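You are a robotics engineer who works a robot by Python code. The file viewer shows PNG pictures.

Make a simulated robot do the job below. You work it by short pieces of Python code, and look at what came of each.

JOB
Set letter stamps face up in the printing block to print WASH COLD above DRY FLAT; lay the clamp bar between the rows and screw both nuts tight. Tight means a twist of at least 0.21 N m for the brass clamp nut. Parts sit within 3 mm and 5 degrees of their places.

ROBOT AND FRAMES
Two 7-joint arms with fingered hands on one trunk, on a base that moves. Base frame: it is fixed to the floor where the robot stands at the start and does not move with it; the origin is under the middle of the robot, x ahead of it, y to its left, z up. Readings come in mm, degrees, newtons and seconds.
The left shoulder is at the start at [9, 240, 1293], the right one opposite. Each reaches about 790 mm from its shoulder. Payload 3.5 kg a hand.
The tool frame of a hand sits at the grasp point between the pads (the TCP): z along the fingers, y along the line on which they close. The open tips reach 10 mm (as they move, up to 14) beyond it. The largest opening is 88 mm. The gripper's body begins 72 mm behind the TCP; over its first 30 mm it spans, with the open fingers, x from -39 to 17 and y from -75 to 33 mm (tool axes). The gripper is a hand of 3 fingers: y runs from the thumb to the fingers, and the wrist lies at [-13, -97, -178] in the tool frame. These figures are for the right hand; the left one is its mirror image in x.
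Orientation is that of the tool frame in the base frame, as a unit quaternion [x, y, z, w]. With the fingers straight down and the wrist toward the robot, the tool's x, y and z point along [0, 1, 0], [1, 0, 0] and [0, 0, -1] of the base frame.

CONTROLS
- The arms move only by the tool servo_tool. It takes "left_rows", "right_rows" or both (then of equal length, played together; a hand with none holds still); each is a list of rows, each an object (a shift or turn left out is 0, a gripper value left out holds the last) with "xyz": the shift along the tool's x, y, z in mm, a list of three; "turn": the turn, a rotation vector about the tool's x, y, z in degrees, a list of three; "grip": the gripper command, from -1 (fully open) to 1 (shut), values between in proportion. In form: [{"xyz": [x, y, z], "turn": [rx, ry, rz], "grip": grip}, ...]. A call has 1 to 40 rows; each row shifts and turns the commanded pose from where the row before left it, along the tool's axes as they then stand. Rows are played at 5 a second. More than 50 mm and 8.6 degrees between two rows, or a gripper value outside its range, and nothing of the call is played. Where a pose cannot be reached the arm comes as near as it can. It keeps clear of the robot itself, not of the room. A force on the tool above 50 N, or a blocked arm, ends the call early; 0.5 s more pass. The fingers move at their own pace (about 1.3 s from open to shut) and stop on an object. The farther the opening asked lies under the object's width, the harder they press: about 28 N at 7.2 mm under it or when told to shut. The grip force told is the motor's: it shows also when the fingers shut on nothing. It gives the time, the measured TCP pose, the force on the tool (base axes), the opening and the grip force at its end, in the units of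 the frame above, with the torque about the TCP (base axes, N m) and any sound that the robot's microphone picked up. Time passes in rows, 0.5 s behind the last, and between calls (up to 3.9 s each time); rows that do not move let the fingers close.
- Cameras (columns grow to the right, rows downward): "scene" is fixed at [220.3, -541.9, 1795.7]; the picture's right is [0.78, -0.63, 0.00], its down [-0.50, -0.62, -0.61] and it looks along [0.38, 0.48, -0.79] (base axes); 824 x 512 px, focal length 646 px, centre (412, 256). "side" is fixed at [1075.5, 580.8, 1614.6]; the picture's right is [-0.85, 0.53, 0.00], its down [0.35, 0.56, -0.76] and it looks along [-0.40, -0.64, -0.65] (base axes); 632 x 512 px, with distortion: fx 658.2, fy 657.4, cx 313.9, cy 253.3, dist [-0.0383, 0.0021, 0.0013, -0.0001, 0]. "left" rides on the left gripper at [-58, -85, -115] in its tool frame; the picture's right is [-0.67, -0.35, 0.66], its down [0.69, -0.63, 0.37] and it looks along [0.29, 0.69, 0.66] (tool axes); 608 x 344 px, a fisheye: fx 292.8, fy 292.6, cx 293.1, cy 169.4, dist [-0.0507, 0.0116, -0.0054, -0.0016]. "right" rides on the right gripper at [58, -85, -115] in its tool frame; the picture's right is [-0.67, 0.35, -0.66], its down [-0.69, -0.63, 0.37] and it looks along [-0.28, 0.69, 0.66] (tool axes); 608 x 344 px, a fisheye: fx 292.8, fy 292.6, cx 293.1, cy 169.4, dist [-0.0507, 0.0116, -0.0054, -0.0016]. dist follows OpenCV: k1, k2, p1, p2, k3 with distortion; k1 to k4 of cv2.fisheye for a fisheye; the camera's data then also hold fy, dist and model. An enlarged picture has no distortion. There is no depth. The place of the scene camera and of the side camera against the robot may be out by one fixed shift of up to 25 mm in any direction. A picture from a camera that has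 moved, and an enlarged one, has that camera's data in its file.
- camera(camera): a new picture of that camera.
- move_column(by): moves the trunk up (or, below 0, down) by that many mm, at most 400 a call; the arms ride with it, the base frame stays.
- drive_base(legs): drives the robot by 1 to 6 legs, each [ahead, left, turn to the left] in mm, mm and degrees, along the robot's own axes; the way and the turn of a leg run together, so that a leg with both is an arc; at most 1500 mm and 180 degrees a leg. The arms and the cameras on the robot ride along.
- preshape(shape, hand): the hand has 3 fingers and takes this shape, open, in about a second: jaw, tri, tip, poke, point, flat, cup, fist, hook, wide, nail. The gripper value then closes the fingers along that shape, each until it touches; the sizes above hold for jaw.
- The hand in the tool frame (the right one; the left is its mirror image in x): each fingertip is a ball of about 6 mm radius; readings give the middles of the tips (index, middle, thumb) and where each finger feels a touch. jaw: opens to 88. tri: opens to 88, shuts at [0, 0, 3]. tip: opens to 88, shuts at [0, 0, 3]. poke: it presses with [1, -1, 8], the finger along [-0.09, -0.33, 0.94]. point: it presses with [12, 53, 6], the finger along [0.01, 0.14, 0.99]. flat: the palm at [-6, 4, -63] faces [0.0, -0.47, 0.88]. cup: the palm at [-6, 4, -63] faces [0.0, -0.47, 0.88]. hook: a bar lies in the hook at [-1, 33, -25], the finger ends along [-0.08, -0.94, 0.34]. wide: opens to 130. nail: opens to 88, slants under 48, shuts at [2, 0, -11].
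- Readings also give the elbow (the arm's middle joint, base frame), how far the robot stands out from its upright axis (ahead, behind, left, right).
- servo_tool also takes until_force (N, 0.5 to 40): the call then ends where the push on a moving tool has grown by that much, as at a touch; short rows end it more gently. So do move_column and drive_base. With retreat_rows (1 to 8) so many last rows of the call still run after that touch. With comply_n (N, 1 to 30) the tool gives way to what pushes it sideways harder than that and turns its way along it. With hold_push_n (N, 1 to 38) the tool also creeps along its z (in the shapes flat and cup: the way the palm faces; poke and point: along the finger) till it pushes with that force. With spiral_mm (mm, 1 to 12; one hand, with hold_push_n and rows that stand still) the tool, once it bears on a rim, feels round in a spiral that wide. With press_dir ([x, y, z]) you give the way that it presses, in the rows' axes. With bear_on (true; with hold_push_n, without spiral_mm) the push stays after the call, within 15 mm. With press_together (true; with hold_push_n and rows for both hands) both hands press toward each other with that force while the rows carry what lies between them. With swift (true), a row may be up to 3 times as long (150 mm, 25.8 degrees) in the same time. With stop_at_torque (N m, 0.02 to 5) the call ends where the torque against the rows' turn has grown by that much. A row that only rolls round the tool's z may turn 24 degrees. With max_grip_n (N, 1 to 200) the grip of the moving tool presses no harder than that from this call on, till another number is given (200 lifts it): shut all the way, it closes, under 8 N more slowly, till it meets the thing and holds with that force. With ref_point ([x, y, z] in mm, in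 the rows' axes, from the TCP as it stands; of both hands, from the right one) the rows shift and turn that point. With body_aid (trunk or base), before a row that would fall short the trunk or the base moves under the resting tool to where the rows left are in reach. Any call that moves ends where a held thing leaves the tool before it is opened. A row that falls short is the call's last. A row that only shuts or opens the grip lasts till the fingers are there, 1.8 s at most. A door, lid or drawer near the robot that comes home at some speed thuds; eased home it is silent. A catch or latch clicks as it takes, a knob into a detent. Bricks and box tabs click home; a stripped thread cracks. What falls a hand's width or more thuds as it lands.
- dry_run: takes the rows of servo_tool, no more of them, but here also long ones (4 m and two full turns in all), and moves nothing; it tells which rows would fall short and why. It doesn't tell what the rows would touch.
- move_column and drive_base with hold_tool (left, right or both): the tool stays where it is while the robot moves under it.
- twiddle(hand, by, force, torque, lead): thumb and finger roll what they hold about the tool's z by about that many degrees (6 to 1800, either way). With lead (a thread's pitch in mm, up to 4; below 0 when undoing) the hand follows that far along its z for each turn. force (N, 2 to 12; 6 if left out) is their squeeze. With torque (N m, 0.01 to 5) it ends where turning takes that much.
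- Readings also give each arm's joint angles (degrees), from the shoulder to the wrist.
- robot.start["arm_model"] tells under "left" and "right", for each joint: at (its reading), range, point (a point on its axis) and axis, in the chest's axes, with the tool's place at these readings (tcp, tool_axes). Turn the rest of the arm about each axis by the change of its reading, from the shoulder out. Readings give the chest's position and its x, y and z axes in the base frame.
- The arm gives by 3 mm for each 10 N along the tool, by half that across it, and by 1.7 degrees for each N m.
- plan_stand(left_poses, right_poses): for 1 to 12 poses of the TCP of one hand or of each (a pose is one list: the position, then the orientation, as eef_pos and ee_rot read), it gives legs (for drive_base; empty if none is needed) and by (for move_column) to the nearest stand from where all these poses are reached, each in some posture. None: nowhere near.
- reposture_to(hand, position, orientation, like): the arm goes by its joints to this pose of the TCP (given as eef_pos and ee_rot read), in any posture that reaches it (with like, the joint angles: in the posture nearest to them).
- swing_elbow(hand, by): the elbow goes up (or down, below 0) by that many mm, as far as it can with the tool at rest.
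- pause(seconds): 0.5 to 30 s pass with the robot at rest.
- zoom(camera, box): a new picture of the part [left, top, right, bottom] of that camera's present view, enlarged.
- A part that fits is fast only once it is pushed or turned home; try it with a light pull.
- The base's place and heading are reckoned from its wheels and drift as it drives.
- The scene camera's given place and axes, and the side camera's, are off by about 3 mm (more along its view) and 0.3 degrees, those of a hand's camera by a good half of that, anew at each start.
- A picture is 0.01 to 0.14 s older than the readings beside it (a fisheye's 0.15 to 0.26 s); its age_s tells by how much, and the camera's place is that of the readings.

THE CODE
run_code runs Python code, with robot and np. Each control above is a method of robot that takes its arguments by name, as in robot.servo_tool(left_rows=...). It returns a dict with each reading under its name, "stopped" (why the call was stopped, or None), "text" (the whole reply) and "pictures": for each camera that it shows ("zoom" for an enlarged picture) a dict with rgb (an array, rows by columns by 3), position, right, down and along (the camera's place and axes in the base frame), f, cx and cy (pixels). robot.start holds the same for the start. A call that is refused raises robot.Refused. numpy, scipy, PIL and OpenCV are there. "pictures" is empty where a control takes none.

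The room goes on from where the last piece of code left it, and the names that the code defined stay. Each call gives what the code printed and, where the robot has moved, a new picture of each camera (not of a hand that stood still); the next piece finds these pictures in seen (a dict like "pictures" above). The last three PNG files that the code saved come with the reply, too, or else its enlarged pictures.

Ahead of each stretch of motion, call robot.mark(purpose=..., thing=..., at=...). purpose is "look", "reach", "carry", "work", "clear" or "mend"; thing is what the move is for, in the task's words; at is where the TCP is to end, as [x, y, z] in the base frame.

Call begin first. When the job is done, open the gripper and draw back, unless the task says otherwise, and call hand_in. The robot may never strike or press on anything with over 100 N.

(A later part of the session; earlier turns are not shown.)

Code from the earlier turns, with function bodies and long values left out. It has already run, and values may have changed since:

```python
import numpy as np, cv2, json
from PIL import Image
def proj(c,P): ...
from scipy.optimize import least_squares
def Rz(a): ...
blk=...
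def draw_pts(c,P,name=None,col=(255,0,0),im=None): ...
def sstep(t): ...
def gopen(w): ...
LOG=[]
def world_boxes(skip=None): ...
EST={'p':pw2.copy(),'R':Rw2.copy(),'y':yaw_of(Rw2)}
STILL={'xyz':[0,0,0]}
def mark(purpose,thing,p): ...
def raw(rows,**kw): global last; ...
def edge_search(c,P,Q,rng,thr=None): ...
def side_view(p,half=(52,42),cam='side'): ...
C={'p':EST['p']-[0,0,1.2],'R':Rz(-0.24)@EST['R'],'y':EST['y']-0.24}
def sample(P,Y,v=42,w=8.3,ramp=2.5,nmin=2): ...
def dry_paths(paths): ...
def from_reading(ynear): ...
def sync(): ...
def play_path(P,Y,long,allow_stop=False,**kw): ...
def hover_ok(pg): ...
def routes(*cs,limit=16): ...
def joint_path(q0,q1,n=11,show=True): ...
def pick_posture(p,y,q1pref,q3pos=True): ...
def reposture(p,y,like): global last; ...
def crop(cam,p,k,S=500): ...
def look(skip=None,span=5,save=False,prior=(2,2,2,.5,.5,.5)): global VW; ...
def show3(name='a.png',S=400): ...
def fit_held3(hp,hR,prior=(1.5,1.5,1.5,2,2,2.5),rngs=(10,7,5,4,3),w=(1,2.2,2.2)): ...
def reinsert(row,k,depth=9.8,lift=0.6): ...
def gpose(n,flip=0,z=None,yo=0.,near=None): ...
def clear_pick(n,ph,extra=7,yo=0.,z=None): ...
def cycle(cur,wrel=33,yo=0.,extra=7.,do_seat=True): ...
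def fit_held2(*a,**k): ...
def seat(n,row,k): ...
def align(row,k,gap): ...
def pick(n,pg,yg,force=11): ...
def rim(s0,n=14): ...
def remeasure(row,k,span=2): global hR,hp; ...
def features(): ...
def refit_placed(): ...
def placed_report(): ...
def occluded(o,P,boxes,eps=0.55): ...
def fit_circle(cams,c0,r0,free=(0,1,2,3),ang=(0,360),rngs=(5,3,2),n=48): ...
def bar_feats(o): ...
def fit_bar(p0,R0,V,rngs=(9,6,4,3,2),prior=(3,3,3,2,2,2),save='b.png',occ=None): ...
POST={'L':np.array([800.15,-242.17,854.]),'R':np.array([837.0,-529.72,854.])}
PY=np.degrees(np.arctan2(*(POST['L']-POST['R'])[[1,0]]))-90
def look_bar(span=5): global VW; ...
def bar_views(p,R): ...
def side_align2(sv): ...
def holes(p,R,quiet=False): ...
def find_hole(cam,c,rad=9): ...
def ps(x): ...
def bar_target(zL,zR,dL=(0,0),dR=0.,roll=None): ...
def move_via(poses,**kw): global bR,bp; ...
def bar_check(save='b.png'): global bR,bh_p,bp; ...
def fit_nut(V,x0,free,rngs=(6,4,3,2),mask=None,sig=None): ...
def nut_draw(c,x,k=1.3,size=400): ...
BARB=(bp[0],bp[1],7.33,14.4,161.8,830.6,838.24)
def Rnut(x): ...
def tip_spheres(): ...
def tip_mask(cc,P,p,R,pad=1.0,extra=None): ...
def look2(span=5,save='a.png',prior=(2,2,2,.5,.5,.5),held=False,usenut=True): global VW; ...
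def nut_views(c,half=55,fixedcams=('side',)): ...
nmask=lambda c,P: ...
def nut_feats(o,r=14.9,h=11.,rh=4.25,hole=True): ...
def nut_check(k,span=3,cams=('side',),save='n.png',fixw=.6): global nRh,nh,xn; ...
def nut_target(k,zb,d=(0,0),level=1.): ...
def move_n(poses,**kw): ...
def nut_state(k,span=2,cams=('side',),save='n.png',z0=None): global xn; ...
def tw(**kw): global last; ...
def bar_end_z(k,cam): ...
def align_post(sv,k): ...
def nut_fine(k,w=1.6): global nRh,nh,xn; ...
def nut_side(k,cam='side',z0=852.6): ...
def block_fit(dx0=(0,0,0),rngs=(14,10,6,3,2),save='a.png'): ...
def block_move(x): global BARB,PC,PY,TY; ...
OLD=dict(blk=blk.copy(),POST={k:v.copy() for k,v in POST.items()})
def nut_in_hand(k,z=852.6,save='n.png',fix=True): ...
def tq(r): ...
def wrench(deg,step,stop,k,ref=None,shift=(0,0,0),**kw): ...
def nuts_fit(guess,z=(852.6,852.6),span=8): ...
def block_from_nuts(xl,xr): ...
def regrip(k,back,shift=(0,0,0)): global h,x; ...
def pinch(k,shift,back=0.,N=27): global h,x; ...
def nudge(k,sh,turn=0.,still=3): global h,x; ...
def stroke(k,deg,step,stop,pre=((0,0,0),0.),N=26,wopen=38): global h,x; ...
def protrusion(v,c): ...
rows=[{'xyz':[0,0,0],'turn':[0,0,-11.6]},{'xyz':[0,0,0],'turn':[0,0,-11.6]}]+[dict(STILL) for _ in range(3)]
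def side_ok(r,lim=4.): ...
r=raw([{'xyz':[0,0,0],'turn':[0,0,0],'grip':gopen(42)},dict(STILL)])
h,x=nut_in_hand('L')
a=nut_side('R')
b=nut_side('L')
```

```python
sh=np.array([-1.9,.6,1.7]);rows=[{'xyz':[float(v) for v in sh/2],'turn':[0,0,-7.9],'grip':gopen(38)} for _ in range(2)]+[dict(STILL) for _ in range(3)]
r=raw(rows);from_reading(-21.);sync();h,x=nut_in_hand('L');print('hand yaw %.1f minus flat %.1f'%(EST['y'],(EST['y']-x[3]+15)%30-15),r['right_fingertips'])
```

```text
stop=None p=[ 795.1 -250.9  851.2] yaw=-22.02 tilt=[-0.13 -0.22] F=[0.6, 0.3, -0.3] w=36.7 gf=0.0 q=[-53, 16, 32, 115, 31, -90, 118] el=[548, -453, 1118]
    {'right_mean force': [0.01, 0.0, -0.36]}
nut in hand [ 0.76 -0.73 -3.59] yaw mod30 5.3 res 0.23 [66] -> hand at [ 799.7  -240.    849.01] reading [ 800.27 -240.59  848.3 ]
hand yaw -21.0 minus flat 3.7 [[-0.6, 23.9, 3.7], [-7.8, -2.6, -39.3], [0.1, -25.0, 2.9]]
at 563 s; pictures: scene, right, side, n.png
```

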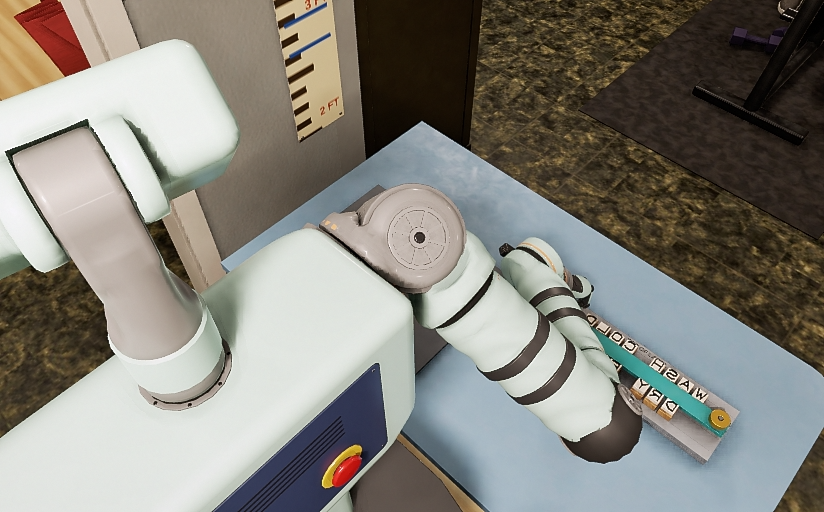

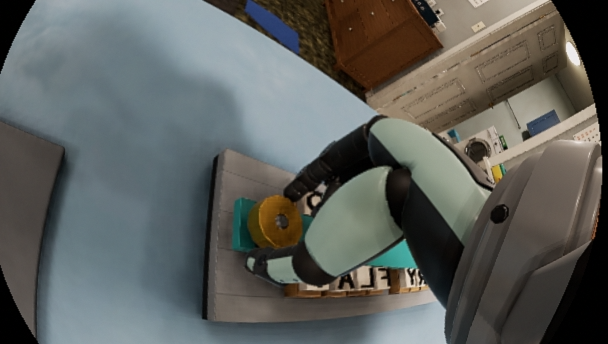

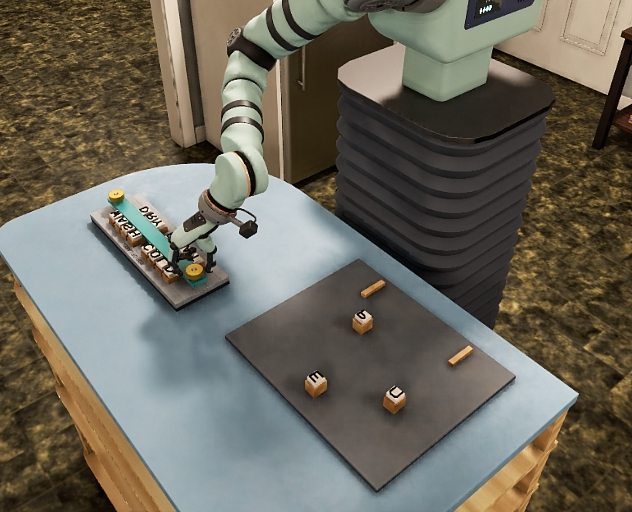

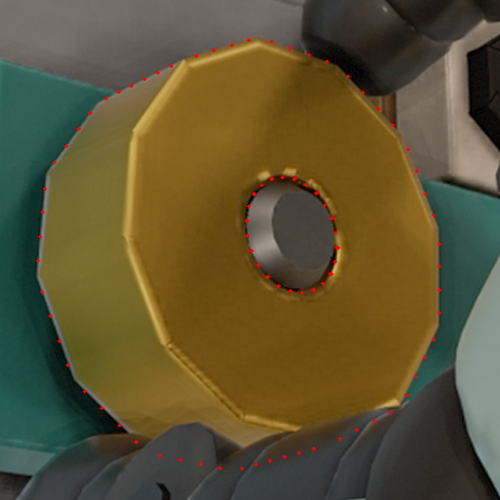

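```python
def stroke(k,deg,step,stop,pre=((0,0,0),0.),N=26,wopen=40,y0=4.):
    global h,x
    rows=[{'xyz':[float(v) for v in pre[0]],'turn':[0,0,float(pre[1])]},{'xyz':[0,0,0],'turn':[0,0,0],'grip':1}]+[dict(STILL) for _ in range(3)]
    r=raw(rows,max_grip_n=N);print('closed:',tq(r));Fl=EST['R'].T@np.array(r['right_mean force']);ft=np.array(r['right_fingertips']);out=None
    if not r['stopped'] and abs(Fl[0])<2.5 and abs(ft[0,0]-ft[2,0])<3.2:
        n=int(round(deg/step));out=raw([{'xyz':[0,0,0],'turn':[0,0,float(step)]} for _ in range(n)],ref_point=[0.2,y0,0.],stop_at_torque=stop);print('turned:',tq(out))
    r=raw([{'xyz':[0,0,0],'turn':[0,0,0],'grip':gopen(wopen)},dict(STILL)]);print('open:',tq(r))
    y=EST['y'];from_reading(y);sync();h,x=nut_in_hand(k);print('hand yaw %.1f minus flat %.1f'%(EST['y'],(EST['y']-x[3]+15)%30-15));return out
o=stroke('L',26,6.5,0.28,pre=((.4,-.2,0),0.))
a=nut_side('R');b=nut_side('L');Image.fromarray(np.hstack([a,b])).save('c.png')
```

```text
stop=None p=[ 795.3 -250.9  850.7] yaw=-22.02 tilt=[-0.13 -0.22] F=[0.8, -0.6, 1.5] w=22.0 gf=26.2 q=[-53, 16, 32, 115, 31, -90, 118] el=[548, -453, 1118]
    {'right_mean force': [0.64, 0.02, 0.72], 'right_touch': [[0.2, 14.4, 3.4], None, [0.0, -15.5, 2.4]]}
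closed: Tz -0.010 T [0.05, 0.04, -0.01] Fm [0.64, 0.02, 0.72] tips [[0.1, 16.7, 3.3], [-7.1, -2.5, -47.0], [-0.6, -18.7, 2.5]] touch [[0.2, 14.4, 3.4], None, [0.0, -15.5, 2.4]]
stop=None p=[ 795.8 -250.1  851.2] yaw=-47.29 tilt=[ 0.13 -0.32] F=[2.8, -1.0, 0.1] w=21.3 gf=25.8 q=[-41, 12, 41, 112, 39, -117, 140] el=[543, -403, 1064]
    {'right_touch': [[0.8, 14.3, 2.6], None, [-7.7, -15.6, 1.8]]}
turned: Tz 0.250 T [0.03, -0.03, 0.25] Fm None tips [[2.1, 16.3, 2.9], [-6.8, -1.7, -49.8], [-6.8, -18.4, 0.4]] touch [[0.8, 14.3, 2.6], None, [-7.7, -15.6, 1.8]]
stop=None p=[ 795.2 -249.5  851.9] yaw=-47.69 tilt=[ 0.08 -0.21] F=[0.5, 0.2, -0.9] w=40.2 gf=0.0 q=[-41, 12, 41, 112, 39, -118, 140] el=[542, -404, 1066]
    {'right_mean force': [0.31, -0.59, 0.5]}
open: Tz -0.020 T [0.02, 0.02, -0.02] Fm [0.31, -0.59, 0.5] tips [[-0.1, 26.1, 3.8], [-6.8, -2.8, -39.4], [-1.5, -27.1, 1.7]] touch None
nut in hand [-1.38  0.53 -3.78] yaw mod30 5.1 res 0.19 [64] -> hand at [ 799.95 -237.7   848.82] reading [ 800.35 -239.19  849.  ]
hand yaw -46.7 minus flat 8.2
R side top z 853.25 yaw mod30 25.5 res 0.31 [84]
L side top z 852.73 yaw mod30 4.7 res 0.31 [84]
at 567 s; pictures: scene, right, side, n.png, c.png
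```

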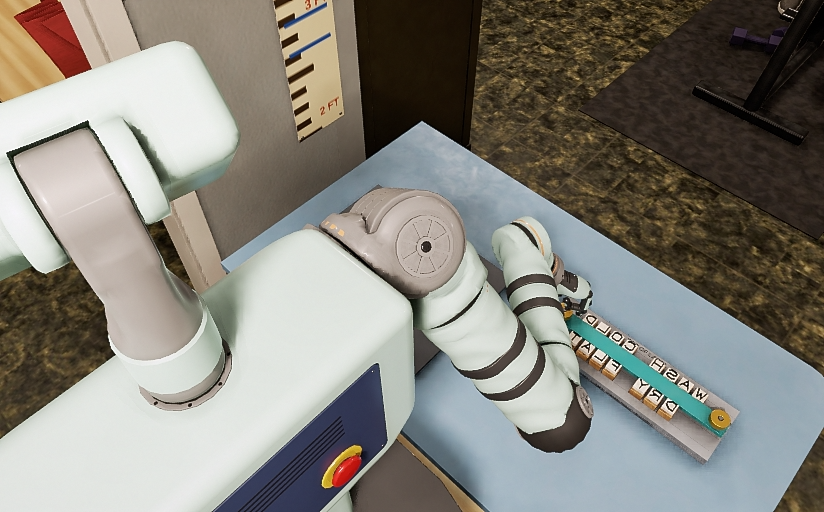

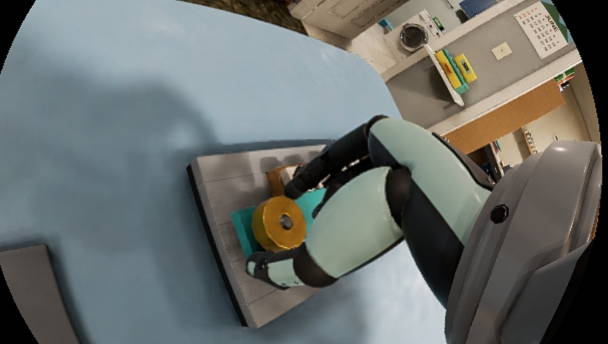

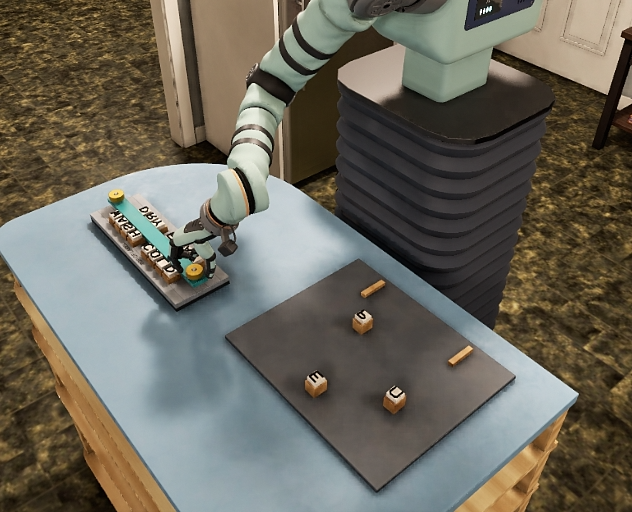

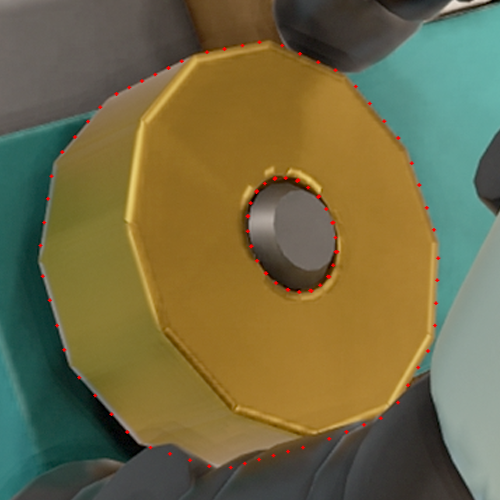

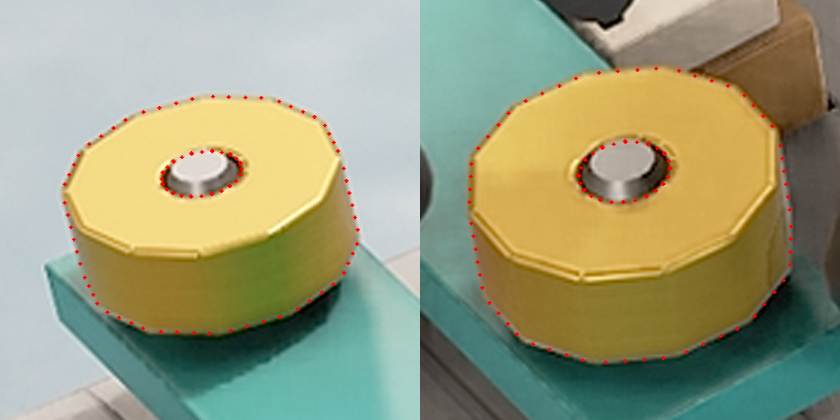

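```python
def end_fit(k):
    s=1 if k=='L' else -1;c=POST[k]+[0,0,-16]+Rz(PY)@[0,-s*22,0];Vs=[side_align2(side_view(c,half=(52,42),cam='side')),side_align2(side_view(c,half=(60,42),cam='scene'))]
    P=[];T=[]
    for sx in(-1,1):
        for t in np.linspace(60,160,34): P.append((sx*14.4,s*t,0));T.append((0,1,0))
    for t in np.linspace(-13,13,10): P.append((t,s*161.8,0));T.append((1,0,0))
    Rb=Rz(BARB[2]);Pl=np.array(P);P=Pl@Rb.T+[BARB[0],BARB[1],838.24];T=np.array(T,float)@Rb.T;x=np.zeros(3)
    occ=[(*POST[k][:2],y,13.8,13.8,841.5,853) for y in(0,30,60)]+[(*b[:5],b[5],b[6]+2.5) for b in world_boxes()[1::2]]
    for rng in(5,3,2):
        D=[]
        for v in Vs:
            Q=P+Rb@x;m=~occluded(np.array(v['position']),Q,occ,eps=-.4);uv=proj(v,Q);hh,w=v['rgb'].shape[:2];m&=(uv[:,0]>8)&(uv[:,0]<w-8)&(uv[:,1]>8)&(uv[:,1]<hh-8)
            tg,n,ok=edge_search(v,Q[m],Q[m]+.3*T[m],rng);D.append((v,P[m][ok],tg[ok],n[ok]))
        x=least_squares(lambda y:np.concatenate([((proj(v,Q+Rb@y)-tg)*n).sum(1) for v,Q,tg,n in D]+[y*.3]),x,loss='cauchy',f_scale=.5).x
    print(k,'bar end shift (across, along, up)',x,[len(d[1]) for d in D],[v.get('shift') for v in Vs])
    return np.hstack([cv2.resize(draw_pts(v,Q+Rb@x),(700,520)) for v,Q,_,_ in D])
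Image.fromarray(end_fit('R')).save('a.png')
c=POST['R']+Rz(PY)@[-14,36,-23];V=side_view(c,half=(40,28),cam='scene');Image.fromarray(crop(V,c,2.2,800)['rgb']).save('b.png')
```

```text
R bar end shift (across, along, up) [-0.96 -0.01 -0.32] [43, 49] [array([-0.02,  0.6 ]), array([ 0.16, -0.46])]
at 567 s; pictures: a.png, b.png
```

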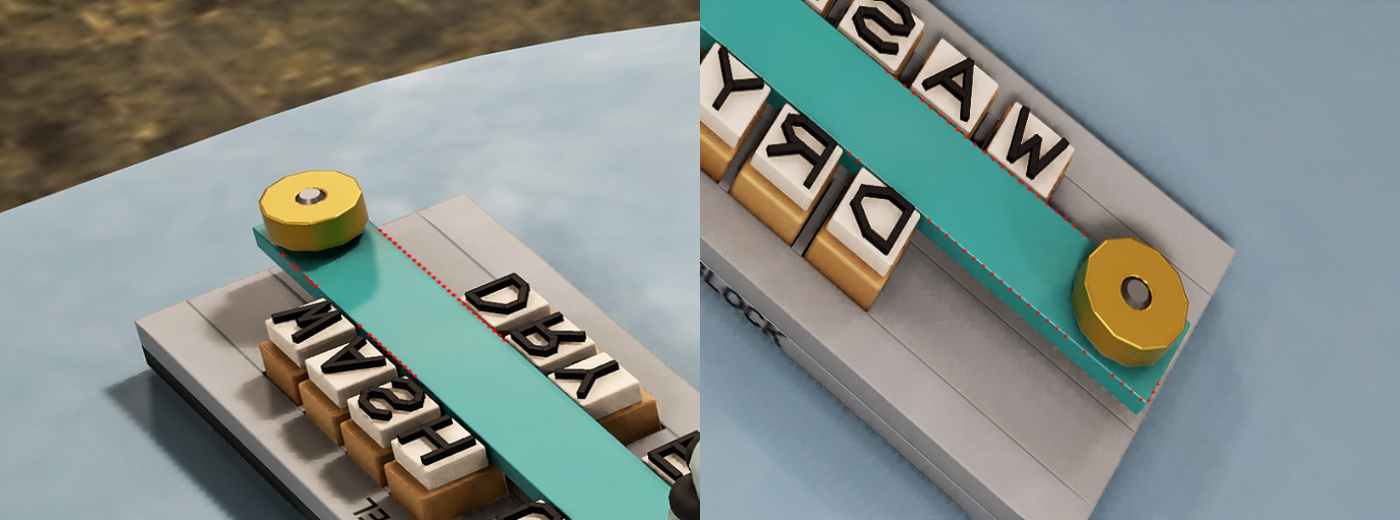

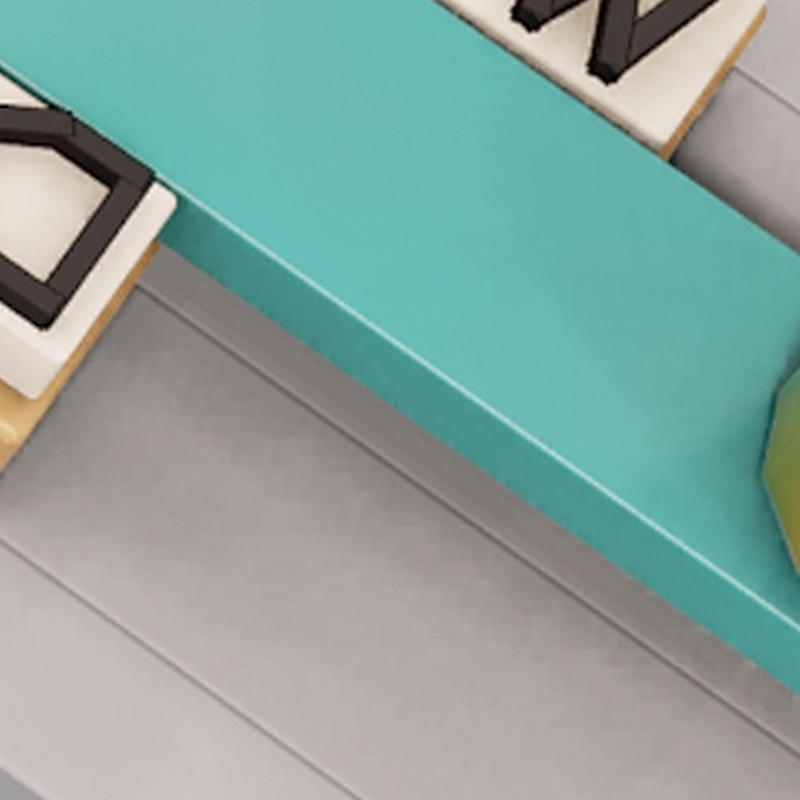

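```python
ok=None
for tgt,yy in(([705,-250,950.],-46.7),([715,-300,950.],-40),([725,-330,945.],-30),([740,-240,960.],-46.7),([790,-240,970.],-46.7)):
    tgt=np.array(tgt);s=np.linspace(0,1,120);a=C['p'].copy();u=sstep(np.clip((s-.2)/.8,0,1))
    P=np.c_[a[:2]+np.outer(u,tgt[:2]-a[:2]),a[2]+(tgt[2]-a[2])*np.sin(np.pi/2*s)];Y=C['y']+(yy-C['y'])*u
    k,t=dry_paths([(P,Y)]);print(tgt,k,t[:100])
    if k==1: ok=True;break
assert ok
print(sample(P,Y,v=30)[0])
mark('clear','printing block',tgt)
r=play_path(P,Y,True,g=-1,gat=1,settle=1,skw=dict(v=30))
```

```text
[ 705. -250.  950.] 1 every row is in reach
[[ 800.35 -239.19  854.56]
 [ 800.35 -239.19  871.25]
 [ 794.45 -239.86  897.81]
 [ 774.81 -242.09  917.18]
 [ 751.15 -244.77  931.5 ]
 [ 725.91 -247.63  942.79]
 [ 710.29 -249.4   948.38]
 [ 705.   -250.    950.  ]]
9 rows stop=None p=[ 700.  -257.1  953.1] yaw=-47.95 tilt=[-0.36 -0.02] F=[0.2, 0.9, -0.2] w=87.8 gf=0.1 q=[-43, -2, 45, 143, 58, -154, 156] el=[469, -421, 1064] | reading-aim [0.29 1.59 0.2 ]
at 569 s; pictures: scene, right, side
```

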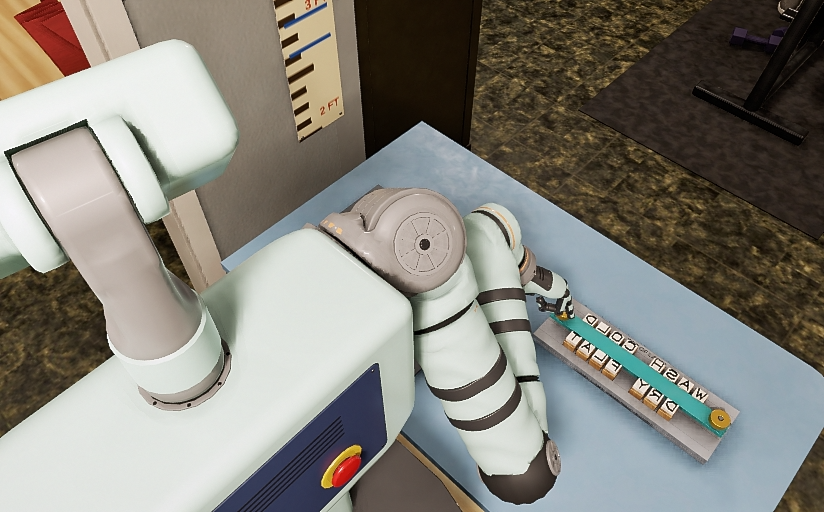

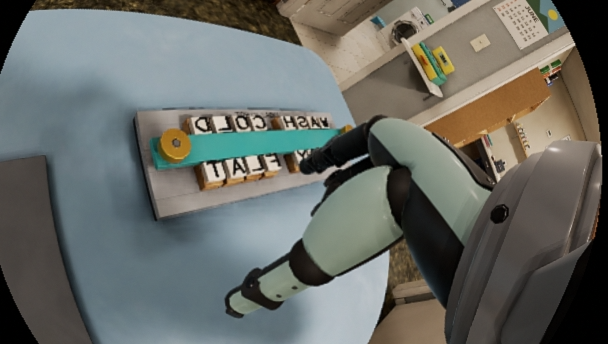

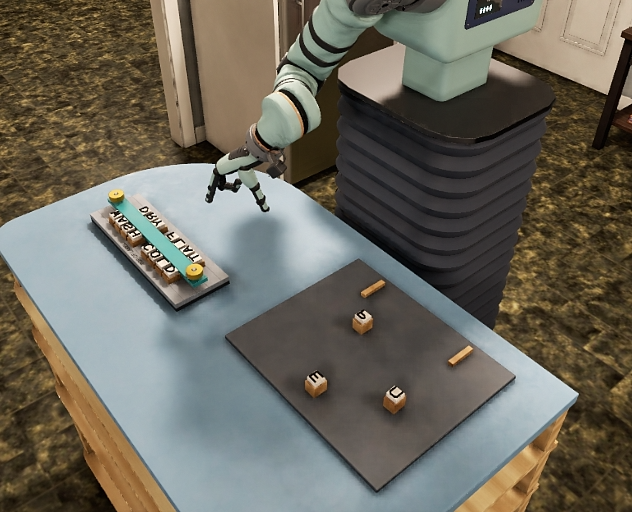

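```python
def flat(v,z=839.8,k=3.):
    Rb=Rz(blk[2]);u=np.arange(-175,175,1/k);w=np.arange(65,-65,-1/k);U,Wv=np.meshgrid(u,w)
    Pw=np.c_[Wv.ravel(),U.ravel(),np.zeros(U.size)]@Rb.T+[blk[0],blk[1],z];uv=proj(v,Pw).astype(np.float32).reshape(*U.shape,2)
    return cv2.remap(v['rgb'],uv[...,0],uv[...,1],cv2.INTER_CUBIC)
c=np.r_[blk[:2],830.];A=side_view(c,half=(90,72));B=side_view(c,half=(120,90),cam='scene')
Image.fromarray(np.vstack([flat(B),flat(A)])).save('a.png');Image.fromarray(A['rgb']).save('b.png')
print('block now',blk[:3],'start',OLD['blk'][:3]);xb=block_fit((0,0,0),rngs=(4,3,2),save=None)
a=nut_side('R');b=nut_side('L');_=end_fit('R');_=end_fit('L')
print([ (i,k,v) for i,r_ in enumerate(LOG) for k,v in r_.items() if 'sound' in k.lower() or 'heard' in k.lower()][-10:])
```

```text
block now [ 819.27 -382.64    7.96] start [ 818.53 -386.      7.33]
block shift [0.1  0.12 0.03] res 0.39 [33, 21, 26, 21] posts [ 799.31 -238.9   854.  ] [ 839.54 -526.29  854.  ]
R side top z 853.25 yaw mod30 25.5 res 0.31 [84]
L side top z 852.90 yaw mod30 7.0 res 0.34 [84]
R bar end shift (across, along, up) [-0.97 -0.01 -0.34] [44, 49] [array([-0.11,  0.53]), array([ 0.24, -0.51])]
L bar end shift (across, along, up) [-0.55 -0.66 -0.46] [38, 39] [array([-0.11,  0.92]), array([0.01, 0.35])]
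[]
at 569 s; pictures: a.png, b.png
```

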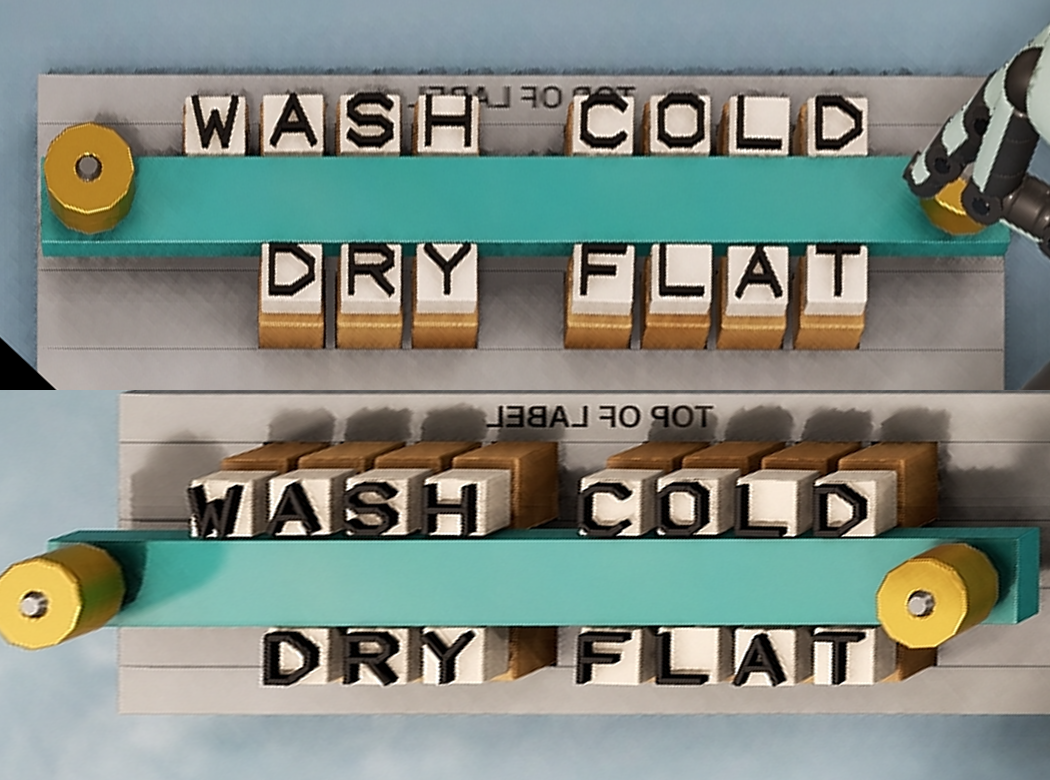

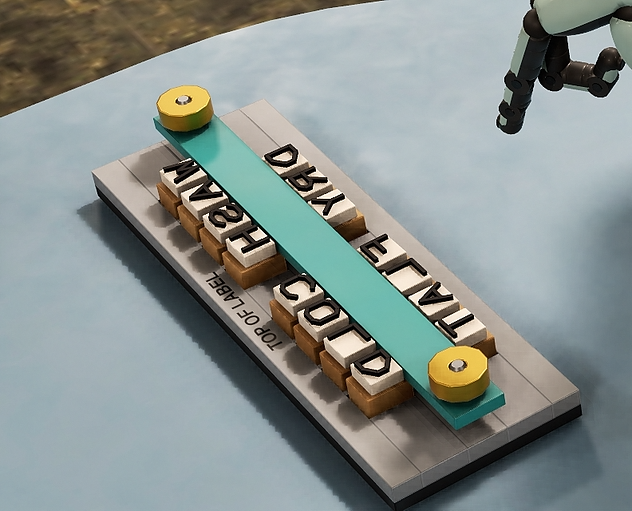

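Request:
hand_in()

```text
Handed in.
```

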